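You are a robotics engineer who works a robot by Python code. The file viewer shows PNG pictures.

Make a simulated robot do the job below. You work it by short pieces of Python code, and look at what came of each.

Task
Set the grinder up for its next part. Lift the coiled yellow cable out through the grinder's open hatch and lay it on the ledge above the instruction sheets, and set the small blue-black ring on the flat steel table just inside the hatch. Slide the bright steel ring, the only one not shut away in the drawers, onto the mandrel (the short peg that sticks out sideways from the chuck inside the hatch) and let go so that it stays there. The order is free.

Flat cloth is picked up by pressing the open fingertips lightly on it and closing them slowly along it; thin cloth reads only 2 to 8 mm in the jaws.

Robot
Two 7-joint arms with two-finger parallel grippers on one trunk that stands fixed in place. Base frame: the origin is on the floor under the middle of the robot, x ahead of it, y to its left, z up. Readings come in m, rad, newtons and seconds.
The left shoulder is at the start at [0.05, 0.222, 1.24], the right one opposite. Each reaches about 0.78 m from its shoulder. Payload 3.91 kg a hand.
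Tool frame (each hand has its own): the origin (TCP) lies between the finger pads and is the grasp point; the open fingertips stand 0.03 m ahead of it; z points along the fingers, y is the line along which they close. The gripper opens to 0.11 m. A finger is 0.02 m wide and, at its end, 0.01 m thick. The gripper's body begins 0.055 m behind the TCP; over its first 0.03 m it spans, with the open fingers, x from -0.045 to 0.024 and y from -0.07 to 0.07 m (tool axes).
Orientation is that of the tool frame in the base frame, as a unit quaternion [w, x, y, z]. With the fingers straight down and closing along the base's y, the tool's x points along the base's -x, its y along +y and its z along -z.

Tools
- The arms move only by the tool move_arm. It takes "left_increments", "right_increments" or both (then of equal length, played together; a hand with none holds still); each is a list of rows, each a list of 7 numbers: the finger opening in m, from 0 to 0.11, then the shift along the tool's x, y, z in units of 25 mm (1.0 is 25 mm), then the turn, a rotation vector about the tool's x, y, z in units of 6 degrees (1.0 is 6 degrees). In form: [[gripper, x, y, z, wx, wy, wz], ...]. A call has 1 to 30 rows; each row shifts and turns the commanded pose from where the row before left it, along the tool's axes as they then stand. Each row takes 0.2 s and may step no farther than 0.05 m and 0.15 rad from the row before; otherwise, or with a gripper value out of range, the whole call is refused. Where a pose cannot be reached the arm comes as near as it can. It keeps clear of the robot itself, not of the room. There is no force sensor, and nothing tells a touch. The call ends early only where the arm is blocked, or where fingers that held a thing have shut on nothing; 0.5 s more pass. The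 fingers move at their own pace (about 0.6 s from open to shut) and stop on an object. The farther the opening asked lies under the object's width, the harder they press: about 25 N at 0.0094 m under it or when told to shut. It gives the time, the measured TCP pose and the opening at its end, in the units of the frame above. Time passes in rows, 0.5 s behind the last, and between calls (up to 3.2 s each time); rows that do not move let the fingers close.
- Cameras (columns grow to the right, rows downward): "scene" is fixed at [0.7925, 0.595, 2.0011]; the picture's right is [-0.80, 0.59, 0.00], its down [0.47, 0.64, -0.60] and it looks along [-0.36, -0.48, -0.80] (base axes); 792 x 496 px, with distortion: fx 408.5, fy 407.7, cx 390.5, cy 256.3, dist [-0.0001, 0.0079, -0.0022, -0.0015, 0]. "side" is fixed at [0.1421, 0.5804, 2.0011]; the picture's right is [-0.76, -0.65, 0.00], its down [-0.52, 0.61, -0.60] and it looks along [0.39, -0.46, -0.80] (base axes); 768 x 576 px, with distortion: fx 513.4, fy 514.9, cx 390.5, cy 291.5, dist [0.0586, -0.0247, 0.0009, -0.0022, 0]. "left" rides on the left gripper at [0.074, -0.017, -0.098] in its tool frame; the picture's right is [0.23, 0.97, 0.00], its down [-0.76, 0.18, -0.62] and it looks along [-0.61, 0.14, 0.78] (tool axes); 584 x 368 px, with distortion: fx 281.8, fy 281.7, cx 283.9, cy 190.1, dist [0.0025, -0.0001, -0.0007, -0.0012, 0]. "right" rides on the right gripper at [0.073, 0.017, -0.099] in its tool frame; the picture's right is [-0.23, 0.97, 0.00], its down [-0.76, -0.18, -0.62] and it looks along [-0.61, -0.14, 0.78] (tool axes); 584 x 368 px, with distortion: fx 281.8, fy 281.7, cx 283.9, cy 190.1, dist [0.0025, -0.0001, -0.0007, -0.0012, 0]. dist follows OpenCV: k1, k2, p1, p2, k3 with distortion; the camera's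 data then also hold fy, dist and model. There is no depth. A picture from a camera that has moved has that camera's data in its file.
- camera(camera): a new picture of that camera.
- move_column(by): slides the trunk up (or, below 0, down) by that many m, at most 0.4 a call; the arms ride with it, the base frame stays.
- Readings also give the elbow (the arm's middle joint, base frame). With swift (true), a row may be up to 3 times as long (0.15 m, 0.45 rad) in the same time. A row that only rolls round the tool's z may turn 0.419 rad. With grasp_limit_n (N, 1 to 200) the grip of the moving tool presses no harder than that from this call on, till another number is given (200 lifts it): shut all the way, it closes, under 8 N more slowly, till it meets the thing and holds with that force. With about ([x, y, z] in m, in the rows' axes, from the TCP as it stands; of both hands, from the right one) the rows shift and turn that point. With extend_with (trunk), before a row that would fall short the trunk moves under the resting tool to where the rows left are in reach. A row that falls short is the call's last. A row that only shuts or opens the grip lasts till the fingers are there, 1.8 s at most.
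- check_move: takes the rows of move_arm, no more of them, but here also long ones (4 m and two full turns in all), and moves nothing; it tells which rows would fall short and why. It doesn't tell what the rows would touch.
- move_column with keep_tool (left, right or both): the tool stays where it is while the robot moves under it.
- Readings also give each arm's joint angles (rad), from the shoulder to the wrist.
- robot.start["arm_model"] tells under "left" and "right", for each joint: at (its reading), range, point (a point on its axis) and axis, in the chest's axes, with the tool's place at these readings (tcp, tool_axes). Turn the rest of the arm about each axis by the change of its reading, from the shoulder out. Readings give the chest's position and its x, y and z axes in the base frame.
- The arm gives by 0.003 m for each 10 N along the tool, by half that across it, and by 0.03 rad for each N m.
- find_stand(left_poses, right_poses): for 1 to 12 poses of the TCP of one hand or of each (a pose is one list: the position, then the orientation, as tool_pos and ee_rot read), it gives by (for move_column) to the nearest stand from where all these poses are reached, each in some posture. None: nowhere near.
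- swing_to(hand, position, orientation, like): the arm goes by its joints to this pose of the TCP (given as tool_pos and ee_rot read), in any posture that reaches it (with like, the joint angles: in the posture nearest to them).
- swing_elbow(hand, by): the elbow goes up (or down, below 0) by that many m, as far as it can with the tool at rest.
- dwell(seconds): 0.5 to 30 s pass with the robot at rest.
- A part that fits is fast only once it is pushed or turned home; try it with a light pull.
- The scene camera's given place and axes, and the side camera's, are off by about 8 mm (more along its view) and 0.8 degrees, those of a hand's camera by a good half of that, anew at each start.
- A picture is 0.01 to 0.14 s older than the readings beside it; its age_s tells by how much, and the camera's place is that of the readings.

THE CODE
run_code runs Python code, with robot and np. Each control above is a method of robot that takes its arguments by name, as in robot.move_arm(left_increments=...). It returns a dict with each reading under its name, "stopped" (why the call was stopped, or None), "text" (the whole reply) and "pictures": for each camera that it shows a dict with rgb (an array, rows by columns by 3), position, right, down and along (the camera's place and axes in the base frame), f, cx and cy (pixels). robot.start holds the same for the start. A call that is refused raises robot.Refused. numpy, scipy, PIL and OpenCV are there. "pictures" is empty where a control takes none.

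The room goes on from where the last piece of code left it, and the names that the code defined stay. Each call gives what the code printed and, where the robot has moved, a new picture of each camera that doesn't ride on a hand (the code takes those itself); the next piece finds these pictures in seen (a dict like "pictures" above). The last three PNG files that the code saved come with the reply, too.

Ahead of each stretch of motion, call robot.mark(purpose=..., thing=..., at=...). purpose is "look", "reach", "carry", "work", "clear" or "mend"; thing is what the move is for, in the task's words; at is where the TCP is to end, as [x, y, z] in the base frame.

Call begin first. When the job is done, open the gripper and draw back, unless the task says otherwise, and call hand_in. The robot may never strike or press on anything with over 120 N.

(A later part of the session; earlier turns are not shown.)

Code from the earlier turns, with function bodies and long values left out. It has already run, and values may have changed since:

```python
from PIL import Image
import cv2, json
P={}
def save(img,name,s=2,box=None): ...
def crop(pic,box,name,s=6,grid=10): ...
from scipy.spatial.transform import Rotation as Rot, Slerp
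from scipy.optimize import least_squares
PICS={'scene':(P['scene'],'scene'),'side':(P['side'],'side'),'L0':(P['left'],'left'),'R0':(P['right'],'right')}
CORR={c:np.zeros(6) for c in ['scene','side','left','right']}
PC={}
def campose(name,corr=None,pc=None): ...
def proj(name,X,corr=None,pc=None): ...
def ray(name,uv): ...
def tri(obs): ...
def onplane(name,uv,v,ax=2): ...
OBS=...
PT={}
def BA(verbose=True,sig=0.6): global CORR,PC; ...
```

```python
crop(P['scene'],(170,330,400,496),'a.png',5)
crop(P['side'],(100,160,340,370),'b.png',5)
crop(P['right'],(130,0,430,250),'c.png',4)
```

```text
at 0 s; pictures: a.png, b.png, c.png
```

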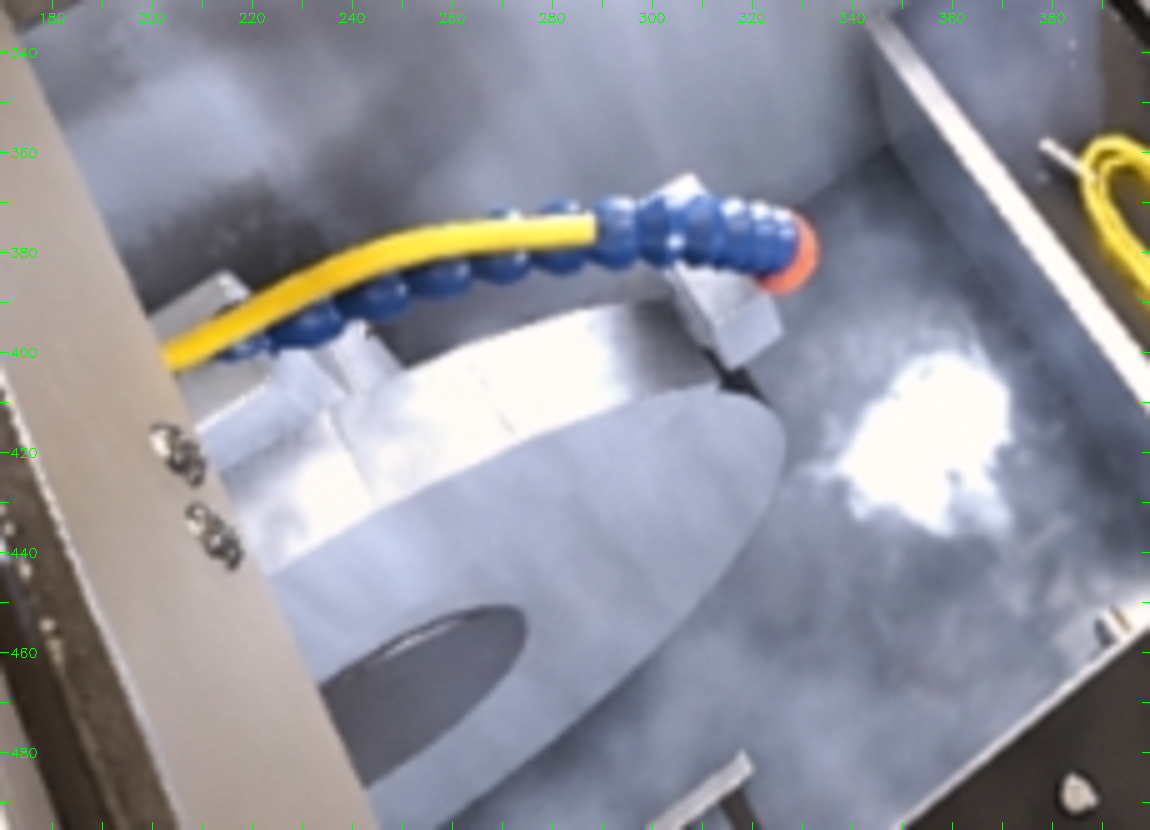

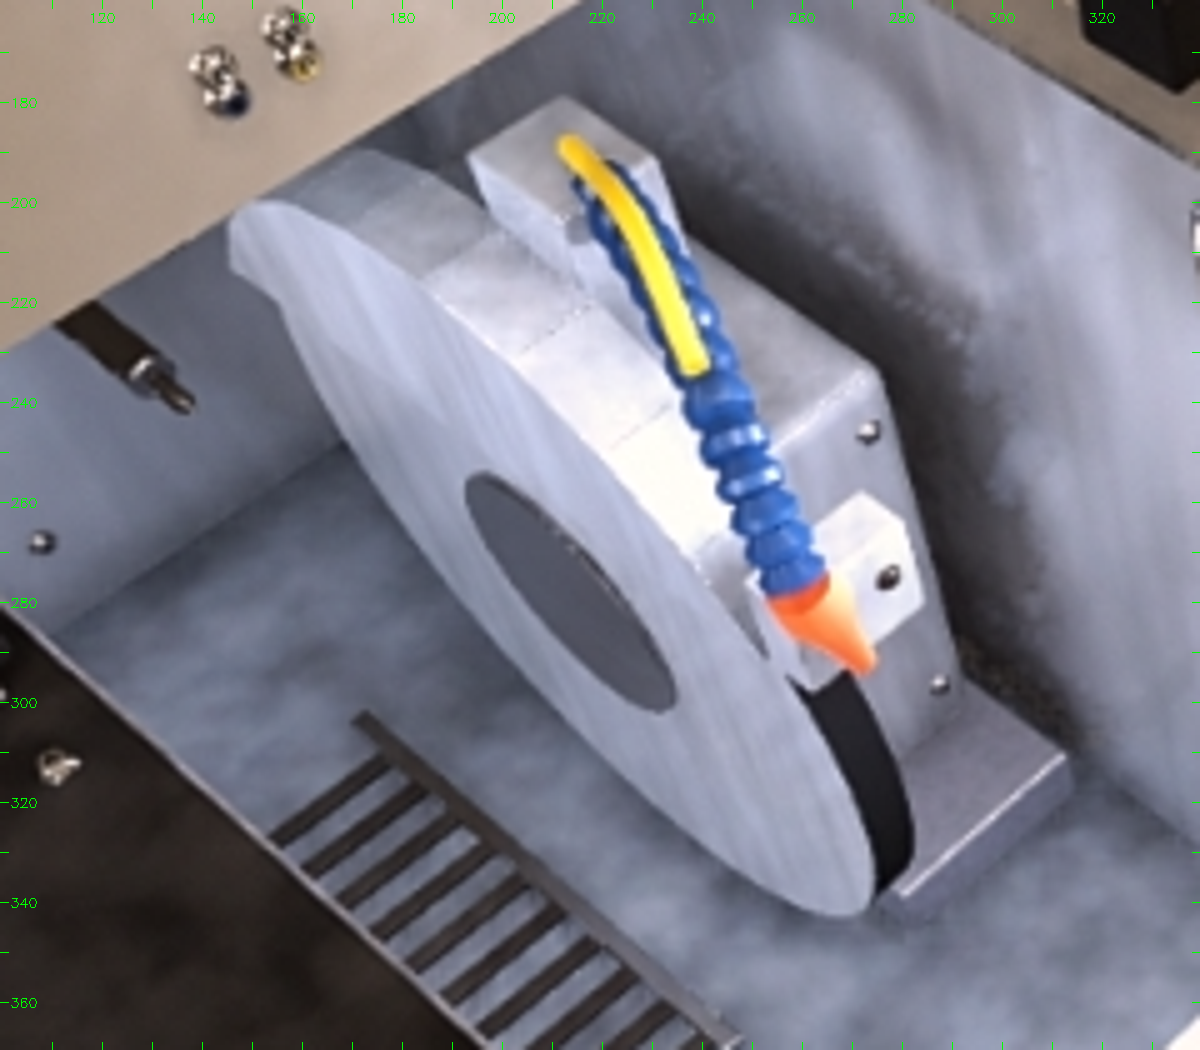

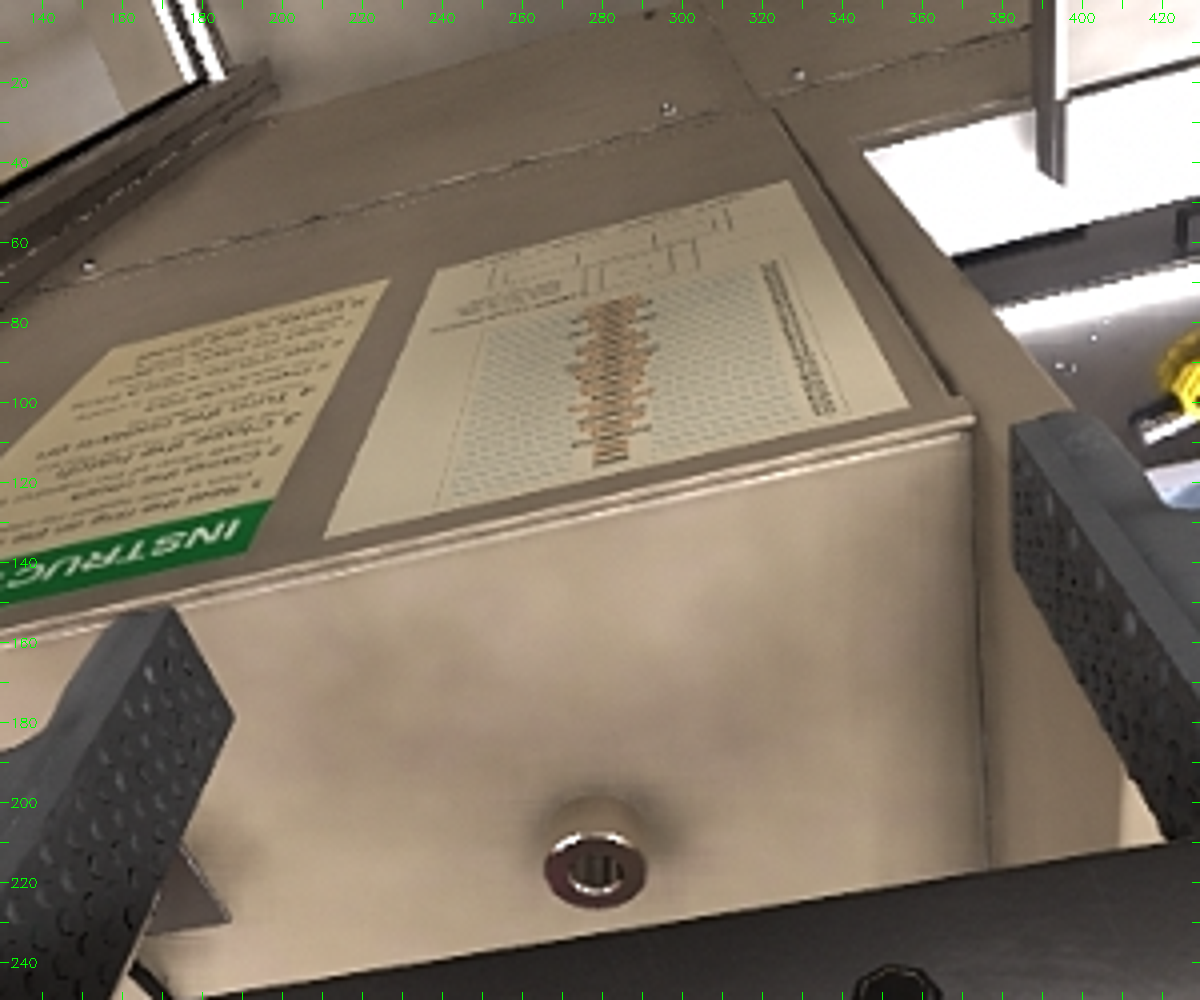

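```python
def T(**o):
    X=tri(o); return X,{k:np.round(proj(k,X)-v,1).tolist() for k,v in o.items()}
print('yellow end',T(scene=(288,375.5),side=(238.5,233.5)))
print('nozzle base',T(scene=(325,380),side=(259,279)))
print('guard corner',T(scene=(315.3,403.3),side=(261.5,297.5)))
print('guard corner2',T(scene=(312.8,407.5),side=(257,295)))
print('red plate corner',T(scene=(294.5,184.5),side=(494.5,176.9),R0=(187.3,229.5)))
print('red top corner',T(scene=(296,157.5),side=(513.5,155)))
print('red top corner2',T(scene=(304.5,154.3),side=(525,160)))
print('wall top front corner', onplane('scene',(400.3,197.3),1.375),onplane('scene',(394.7,191.5),1.375))
for z in (1.26,1.265,1.27):
    print(z,'ledge front',onplane('R0',(371,106),z),onplane('R0',(180,150),z),onplane('scene',(371,202.5),z),onplane('scene',(331,161),z),'back',onplane('side',(396,196),z),onplane('side',(456,146),z))
# band
print('band',T(scene=(417,378),side=(335.5,412),L0=(259,126.5),R0=(474.5,76)))
print('band',T(scene=(424.5,388),side=(326,423.5),L0=(274.5,128),R0=(493,72)))
print('band',T(scene=(402.5,388.5),side=(319.5,399.5),L0=(256.5,146),R0=(471.5,100)))
print('band',T(scene=(410,399.5),side=(309.5,410),L0=(271,148),R0=(489,96.5)))
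def ortho(name,z,xr,yr,res):
    xs=np.arange(xr[1],xr[0],-res); ys=np.arange(yr[1],yr[0],-res)
    X,Y=np.meshgrid(xs,ys,indexing='ij'); uv=proj(name,np.stack([X,Y,0*X+z],-1)).astype(np.float32)
    return cv2.remap(PICS[name][0]['rgb'],uv[...,0],uv[...,1],cv2.INTER_CUBIC)
def orthog(name,z,xr,yr,res,step=0.05):
    a=ortho(name,z,xr,yr,res).copy()
    for x in np.arange(np.ceil(xr[0]/step)*step,xr[1],step):
        r=int(round((xr[1]-x)/res)); cv2.putText(a,'%.2f'%x,(2,r-2),0,0.4,(0,255,0),1)
        for y in np.arange(np.ceil(yr[0]/step)*step,yr[1],step):
            c=int(round((yr[1]-y)/res)); cv2.drawMarker(a,(c,r),(0,255,0),cv2.MARKER_CROSS,7,1); cv2.putText(a,'%.2f'%y,(c-15,12),0,0.4,(0,255,0),1)
    return a
Image.fromarray(np.vstack([np.hstack([orthog(n,0.985,(0.45,0.62),(0.18,0.46),0.0004,0.02) for n in pr]) for pr in (('scene','side'),('L0','R0'))])).save('a.png')
Image.fromarray(np.vstack([np.hstack([orthog(n,0.96,(0.28,0.64),(0.05,0.6),0.0008) for n in pr]) for pr in (('scene','side'),('L0','R0'))])).save('b.png')
Image.fromarray(np.vstack([orthog(n,1.265,(0.35,0.7),(-0.4,0.15),0.0008) for n in ('scene','side','R0')])).save('c.png')
```

```text
yellow end (array([0.7792, 0.276 , 1.2994]), {'scene': [0.1, 0.2], 'side': [0.2, -0.2]})
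nozzle base (array([0.7244, 0.2944, 1.2271]), {'scene': [0.3, 0.4], 'side': [0.3, -0.4]})
guard corner (array([0.7583, 0.2864, 1.1275]), {'scene': [0.2, 0.3], 'side': [0.2, -0.2]})
guard corner2 (array([0.767 , 0.291 , 1.1316]), {'scene': [-0.2, -0.3], 'side': [-0.2, 0.2]})
red plate corner (array([ 0.5206, -0.1894,  1.2667]), {'scene': [-0.3, -0.4], 'side': [-0.2, 0.5], 'R0': [0.2, -0.1]})
red top corner (array([ 0.4946, -0.2014,  1.332 ]), {'scene': [0.2, 0.4], 'side': [0.3, -0.6]})
red top corner2 (array([ 0.4697, -0.204 ,  1.3297]), {'scene': [0.0, 0.0], 'side': [0.0, -0.1]})
wall top front corner [0.3954 0.0994 1.375 ] [0.3944 0.0778 1.375 ]
1.26 ledge front [0.3996 0.0761 1.26  ] [ 0.4015 -0.1444  1.26  ] [ 0.3942 -0.0209  1.26  ] [ 0.3915 -0.2182  1.26  ] back [ 0.6482 -0.0189  1.26  ] [ 0.6482 -0.2284  1.26  ]
1.265 ledge front [0.3972 0.0749 1.265 ] [ 0.3992 -0.1417  1.265 ] [ 0.3969 -0.0168  1.265 ] [ 0.3942 -0.2127  1.265 ] back [ 0.6448 -0.0149  1.265 ] [ 0.6447 -0.2229  1.265 ]
1.27 ledge front [0.3949 0.0738 1.27  ] [ 0.3968 -0.139   1.27  ] [ 0.3996 -0.0126  1.27  ] [ 0.3969 -0.2072  1.27  ] back [ 0.6414 -0.0108  1.27  ] [ 0.6413 -0.2174  1.27  ]
band (array([0.5132, 0.3345, 0.9885]), {'scene': [-0.5, -0.1], 'side': [0.6, 0.5], 'L0': [0.4, -0.2], 'R0': [0.3, 0.7]})
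band (array([0.512 , 0.3664, 0.9875]), {'scene': [0.3, -0.3], 'side': [-0.3, 0.8], 'L0': [-0.5, 0.8], 'R0': [-0.6, -0.1]})
band (array([0.5597, 0.336 , 0.9907]), {'scene': [-0.1, 0.4], 'side': [0.2, -0.4], 'L0': [-0.2, -0.5], 'R0': [0.6, 0.0]})
band (array([0.5598, 0.3681, 0.9897]), {'scene': [0.3, -0.2], 'side': [-0.8, 0.3], 'L0': [-0.7, 0.2], 'R0': [-0.2, -0.3]})
at 0 s; pictures: a.png, b.png, c.png
```

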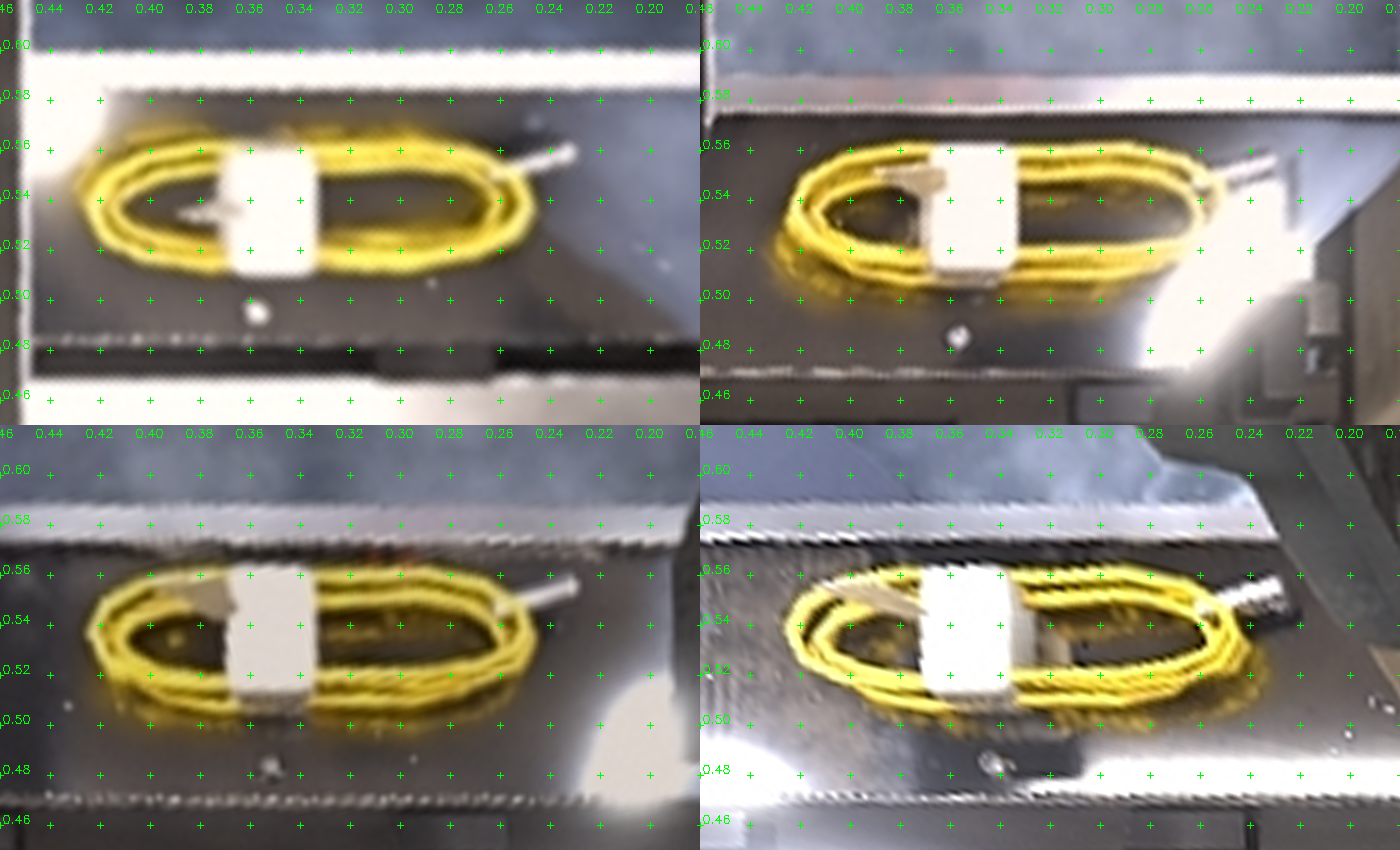

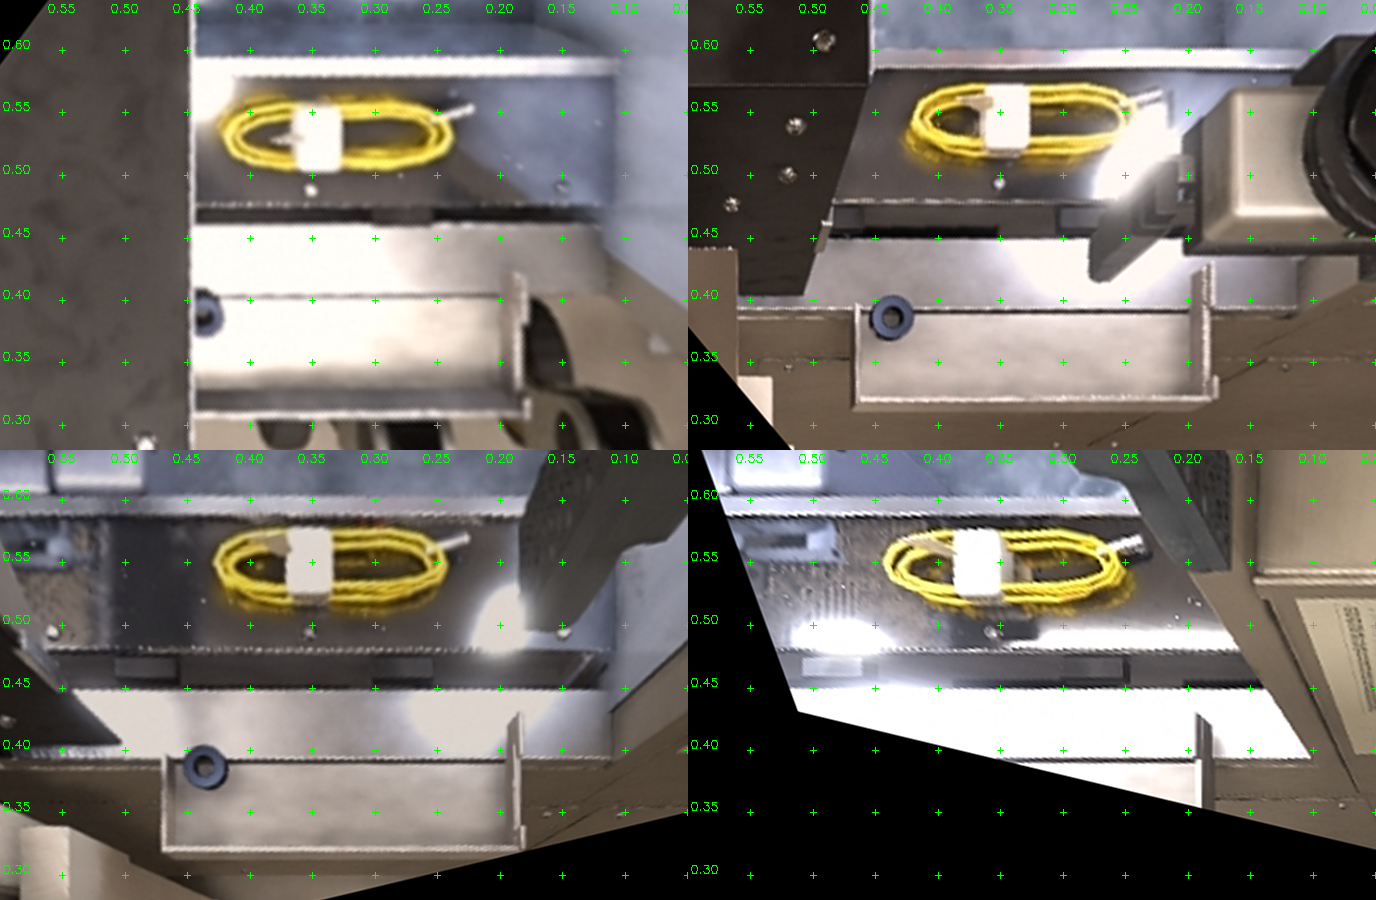

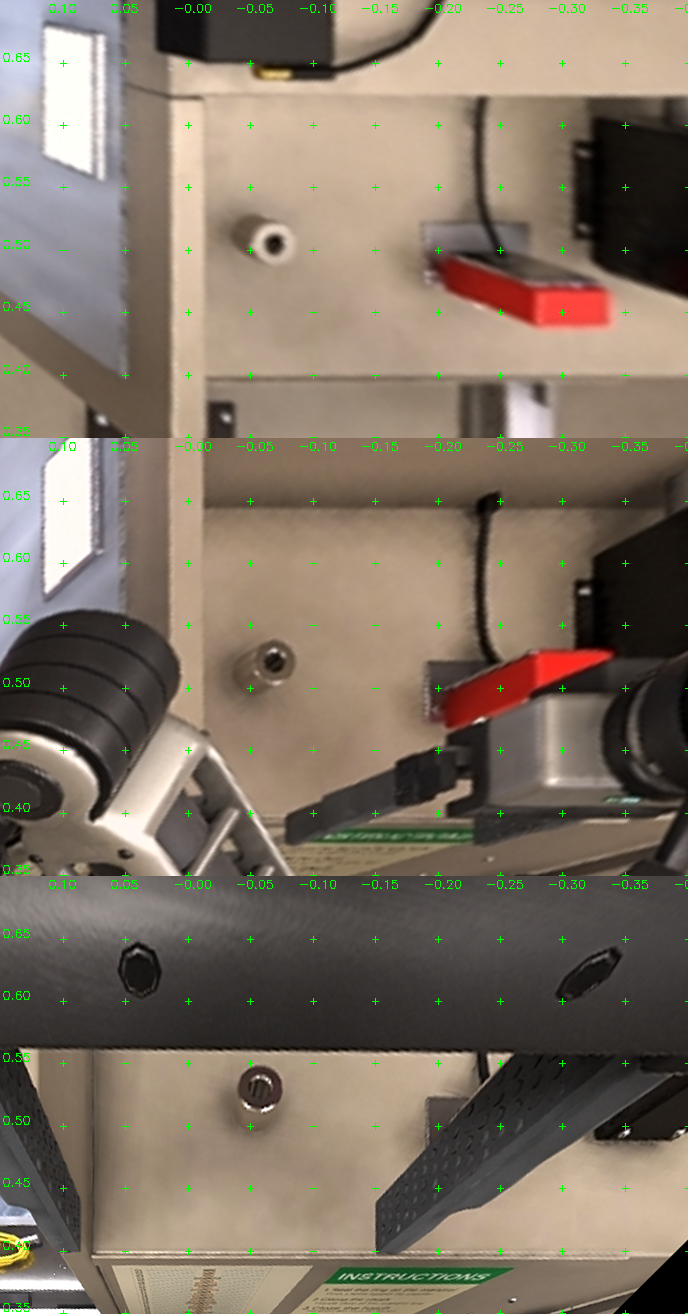

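```python
# wheel face circle fit
sidepts=[(274.5,336),(273,327),(268,315),(262,304),(269,342.3),(258,340.5),(240,329),(220,310),(200,288),(180,262),(165,239)]
scenepts=[(326,416),(321,409.5),(324.5,428),(316,442),(300,459),(280,478),(262,492)]
hubs=[(196,253.7),(192.5,258),(200,274),(214,290),(231,302),(234.8,298),(228,284),(213,266)]
hubc=[(274.5,456),(269,450.3),(255,453.5),(240,462.5),(267,467),(252,480)]
def f(p):
    r=[]
    for n,pts,R in(('side',sidepts,p[3]),('scene',scenepts,p[3]),('side',hubs,p[4]),('scene',hubc,p[4])):
        for uv in pts:
            X=onplane(n,uv,p[1],1); r.append(np.hypot(X[0]-p[0],X[2]-p[2])-R)
    return r
s=least_squares(f,[0.9,0.3,1.05,0.18,0.06]); print('wheel',s.x,np.round(s.fun*1000,1))
print('nozzle tip',onplane('side',(273,293),0.295,1))
crop(P['left'],(320,0,584,290),'a.png',4)
crop(P['scene'],(520,140,792,440),'b.png',4)
crop(P['side'],(160,460,400,576),'c.png',5)
AM=robot.start['arm_model']
def FK(q,side='left',chest=None):
    m=AM[side]; R=np.eye(3); t=np.zeros(3); pts=[];axs=[];Rs=[]
    ch=np.array(CH if chest is None else chest)
    for i in range(7):
        p=np.array(m['point'][i]);a=np.array(m['axis'][i]);a=a/np.linalg.norm(a)
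        pts.append(R@p+t+ch);axs.append(R@a)
        Ri=Rot.from_rotvec(a*(q[i]-m['at'][i])).as_matrix()
        t=t+R@(p-Ri@p); R=R@Ri; Rs.append(R)
    return R@np.array(m['tcp'])+t+ch, R@np.array(m['tool_axes']).T, np.array(pts), np.array(axs)
CH=robot.start['chest position']
S=robot.start
print(FK(S['left_joint angles'])[:3])
r=robot.check_move(left_increments=[[0.11,0,0,1,0,0,0]]*3); print(r)
```

```text
wheel [0.9508 0.29   1.0314 0.201  0.0749] [  0.4   1.9   2.6   3.2  -3.1   1.1   5.5  -3.4  -8.2 -11.5  -6.5   0.8   3.8   1.    1.5  -2.8   5.6   7.9  -0.2   2.4  13.6   8.2  -4.1  -6.4
  -3.   -1.1  -5.3  -1.9   4.7   0.3  -4.9  -2.3]
nozzle tip [0.6896 0.295  1.212 ]
(array([0.31  , 0.3473, 1.4521]), array([[-1.    , -0.0011, -0.0017],
       [-0.0011,  1.    , -0.0005],
       [ 0.0017, -0.0005, -1.    ]]), array([[0.0501, 0.1576, 1.242 ],
       [0.0501, 0.222 , 1.242 ],
       [0.0824, 0.1917, 1.3196],
       [0.1657, 0.1391, 1.5041],
       [0.2151, 0.1978, 1.5589],
       [0.3103, 0.3474, 1.6421],
       [0.3102, 0.3473, 1.5871]]))
{'stopped': None, 'text': 'every row is in reach', 'every row is in reach': '', 'pictures': {}}
at 0 s; pictures: scene, side, a.png, b.png, c.png
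```

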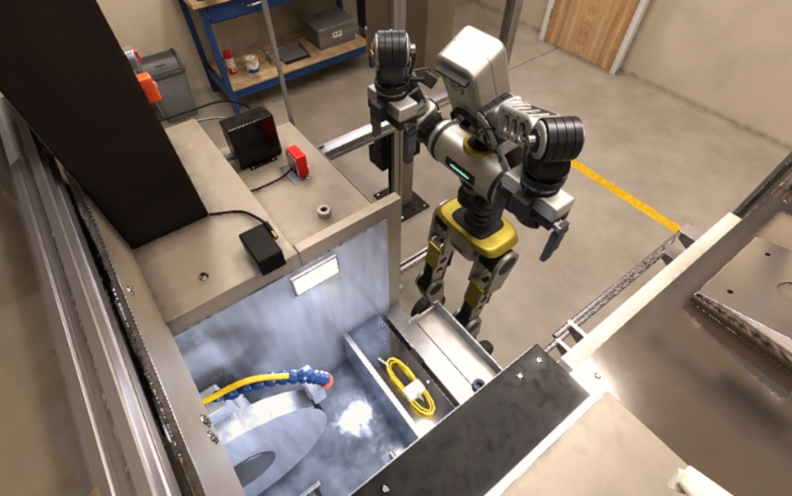

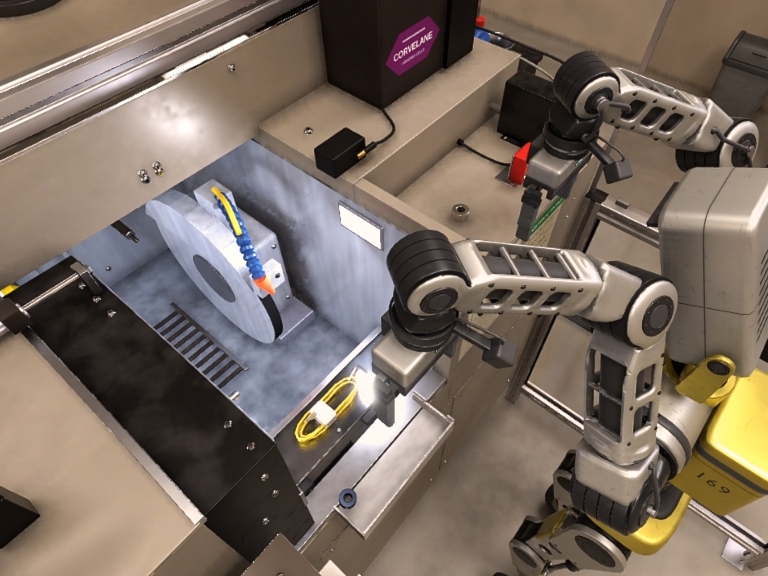

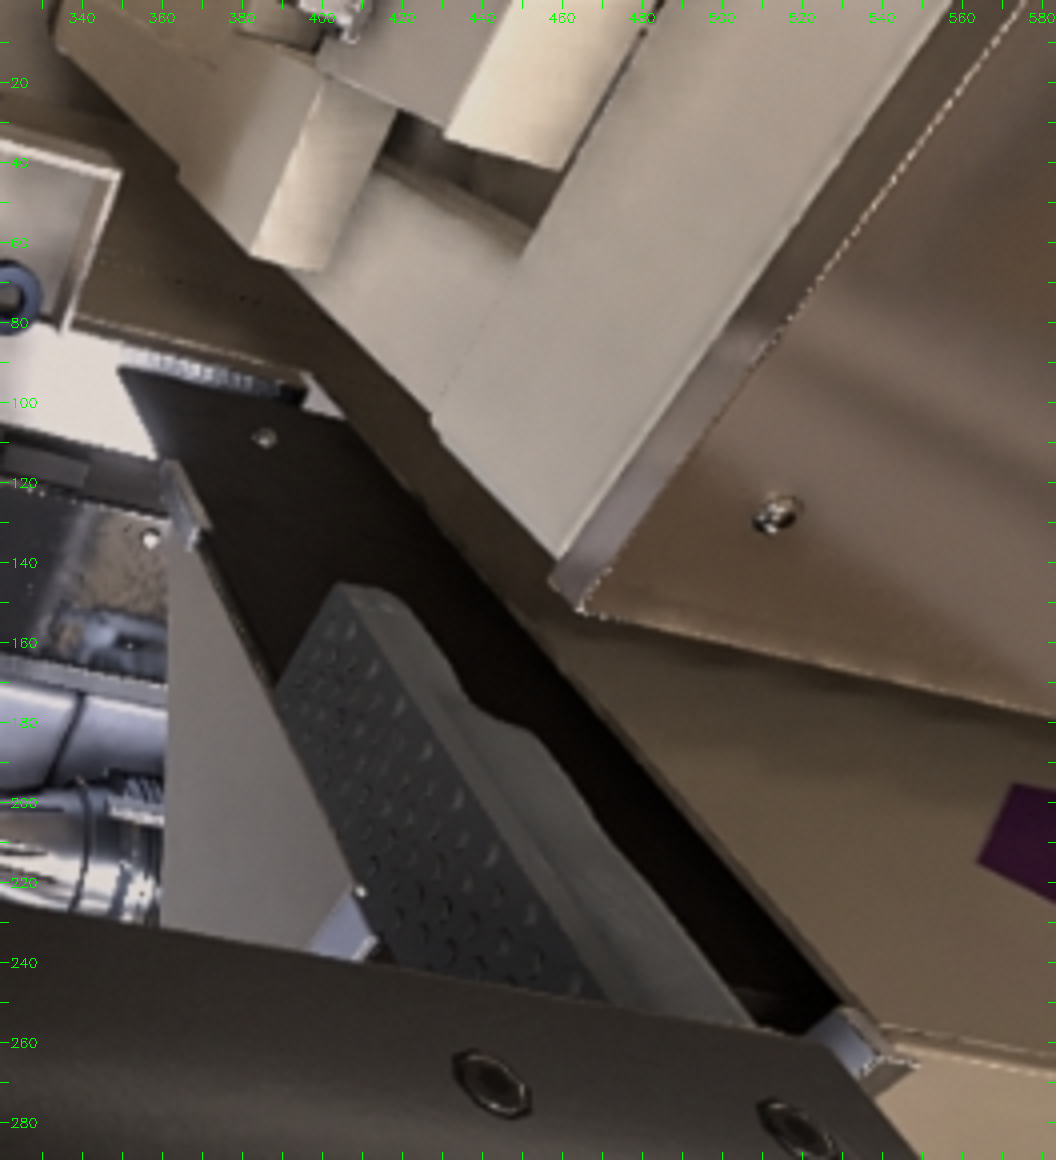

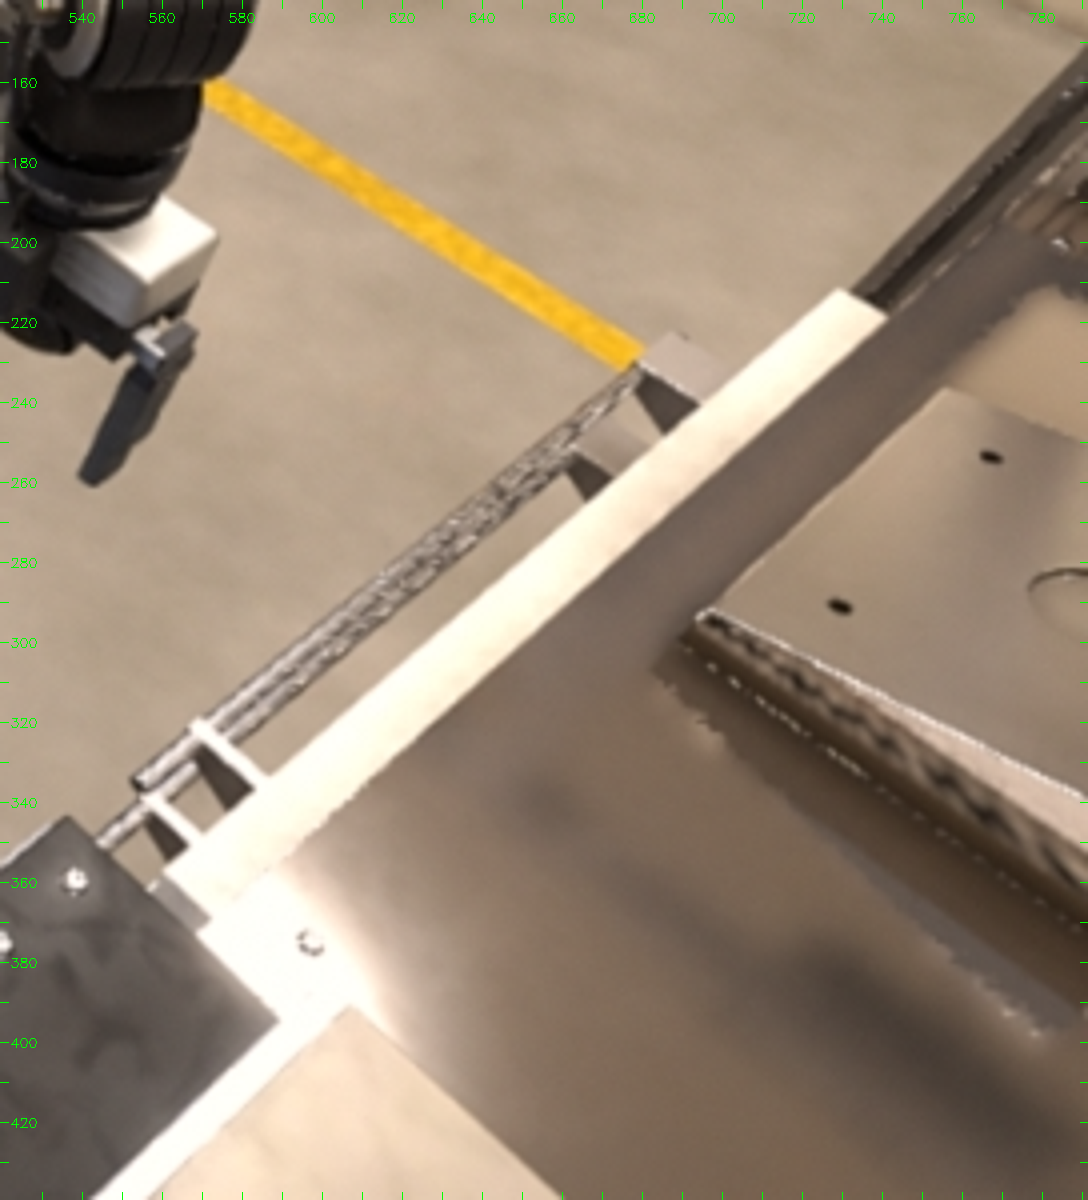

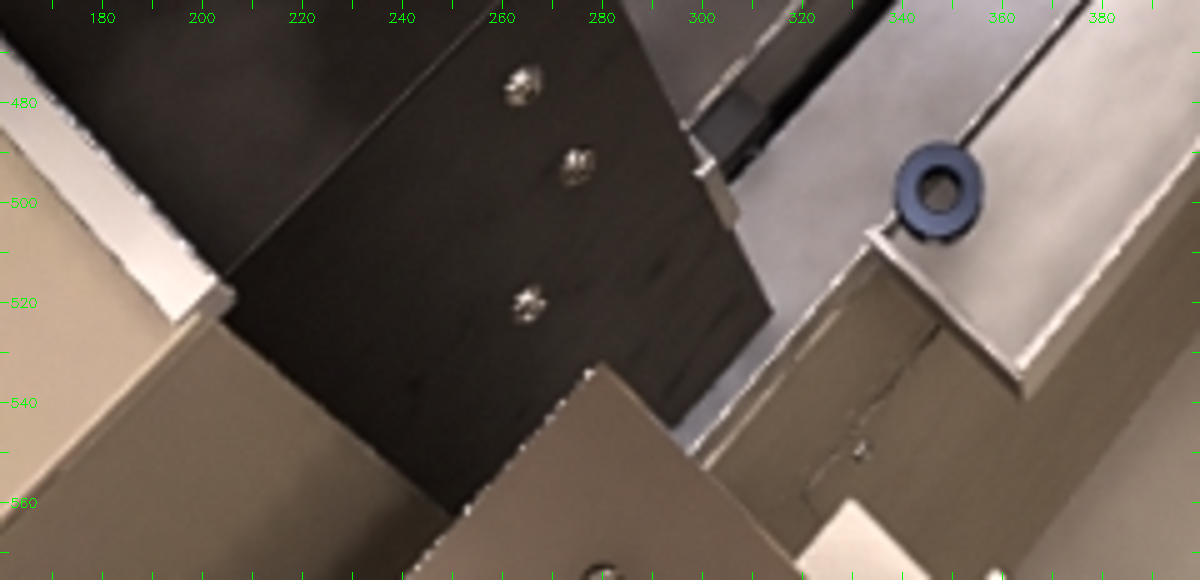

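```python
print('cab screw',T(scene=(597,374.3),L0=(514,128.3),side=(280,575.5)))
print('cab corner',T(side=(280,532),L0=(464.5,152)))
print('drawer corner',T(side=(330,559.5),L0=(459,139),scene=(560.5,357)))
print('door bottom',T(side=(314,522),L0=(349,91.5)))
print('door tab',T(side=(300,493.5),L0=(368,135)))
print('handle end',T(side=(358.5,574.5),scene=(555,334.5)))
for z in (1.2,1.25,1.3): print(onplane('scene',(555,334.5),z),onplane('scene',(678,231),z))
def circfit(name,pts,z):
    X=np.array([onplane(name,p,z) for p in pts])[:,:2]
    s=least_squares(lambda p:np.linalg.norm(X-p[:2],axis=1)-p[2],[*X.mean(0),0.015]); return s.x,np.round(s.fun*1000,1)
def overlay(name,curves,box,fn=None,s=10,marks=()):
    im=Image.fromarray(PICS[name][0]['rgb']).crop(box); a=np.array(im.resize((im.width*s,im.height*s),Image.BICUBIC)).copy()
    for C in curves:
        uv=(proj(name,C)-np.array(box[:2])+0.5)*s
        for u in uv: cv2.circle(a,(int(u[0]),int(u[1])),1,(0,255,0),-1)
    if fn: Image.fromarray(a).save(fn)
    return a
def circ(c,r,n=(0,0,1),N=40):
    n=np.array(n,float);n/=np.linalg.norm(n);u=np.cross(n,[0.3,0.5,0.8]);u/=np.linalg.norm(u);v=np.cross(n,u)
    t=np.linspace(0,2*np.pi,N,endpoint=False)[:,None]; return np.array(c)+r*(np.cos(t)*u+np.sin(t)*v)
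def around(name,X,h):
    u=np.round(proj(name,X)).astype(int); return (u[0]-h,u[1]-h,u[0]+h,u[1]+h)
c=PT['steel']; cs=[circ(c,0.016),circ(c,0.0075),circ(c-[0,0,0.02],0.016)]
row1=np.hstack([overlay(n,cs,around(n,c,22),s=10) for n in('scene','side','R0')])
c=PT['dark']; cs=[circ(c,0.0175),circ(c,0.009),circ(c-[0,0,0.01],0.0175)]
row2=np.hstack([overlay(n,cs,around(n,c,22),s=10) for n in('scene','side','L0')])
c=PT['mtip']; cs=[circ(c+[0,d,0],0.007,(0,1,0),20) for d in (0,0.02,0.04)]
row3=np.hstack([overlay(n,cs,around(n,c+[0,0.02,0],22),s=10) for n in('side','L0','R0')])
Image.fromarray(np.vstack([row1,row2,row3])).save('a.png')
```

```text
cab screw (array([0.3146, 0.6017, 1.2658]), {'scene': [-0.4, -0.2], 'L0': [0.2, 0.0], 'side': [-0.3, 0.4]})
cab corner (array([0.353 , 0.568 , 1.2649]), {'side': [-0.4, -0.5], 'L0': [0.4, -0.6]})
drawer corner (array([0.3177, 0.5457, 1.2516]), {'side': [-17.9, -21.2], 'L0': [1.9, -24.7], 'scene': [8.2, -1.6]})
door bottom (array([0.4091, 0.5074, 0.9459]), {'side': [-0.3, -0.4], 'L0': [0.2, -0.4]})
door tab (array([0.4105, 0.5059, 1.1372]), {'side': [-1.2, -1.9], 'L0': [1.1, -2.0]})
handle end (array([0.2545, 0.5109, 1.1767]), {'side': [8.9, -13.8], 'scene': [7.6, 6.7]})
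[0.2702 0.4932 1.2   ] [-0.2188  0.4897  1.2   ]
[0.3026 0.4997 1.25  ] [-0.1561  0.4964  1.25  ]
[0.335  0.5062 1.3   ] [-0.0934  0.5031  1.3   ]
at 0 s; pictures: a.png
```

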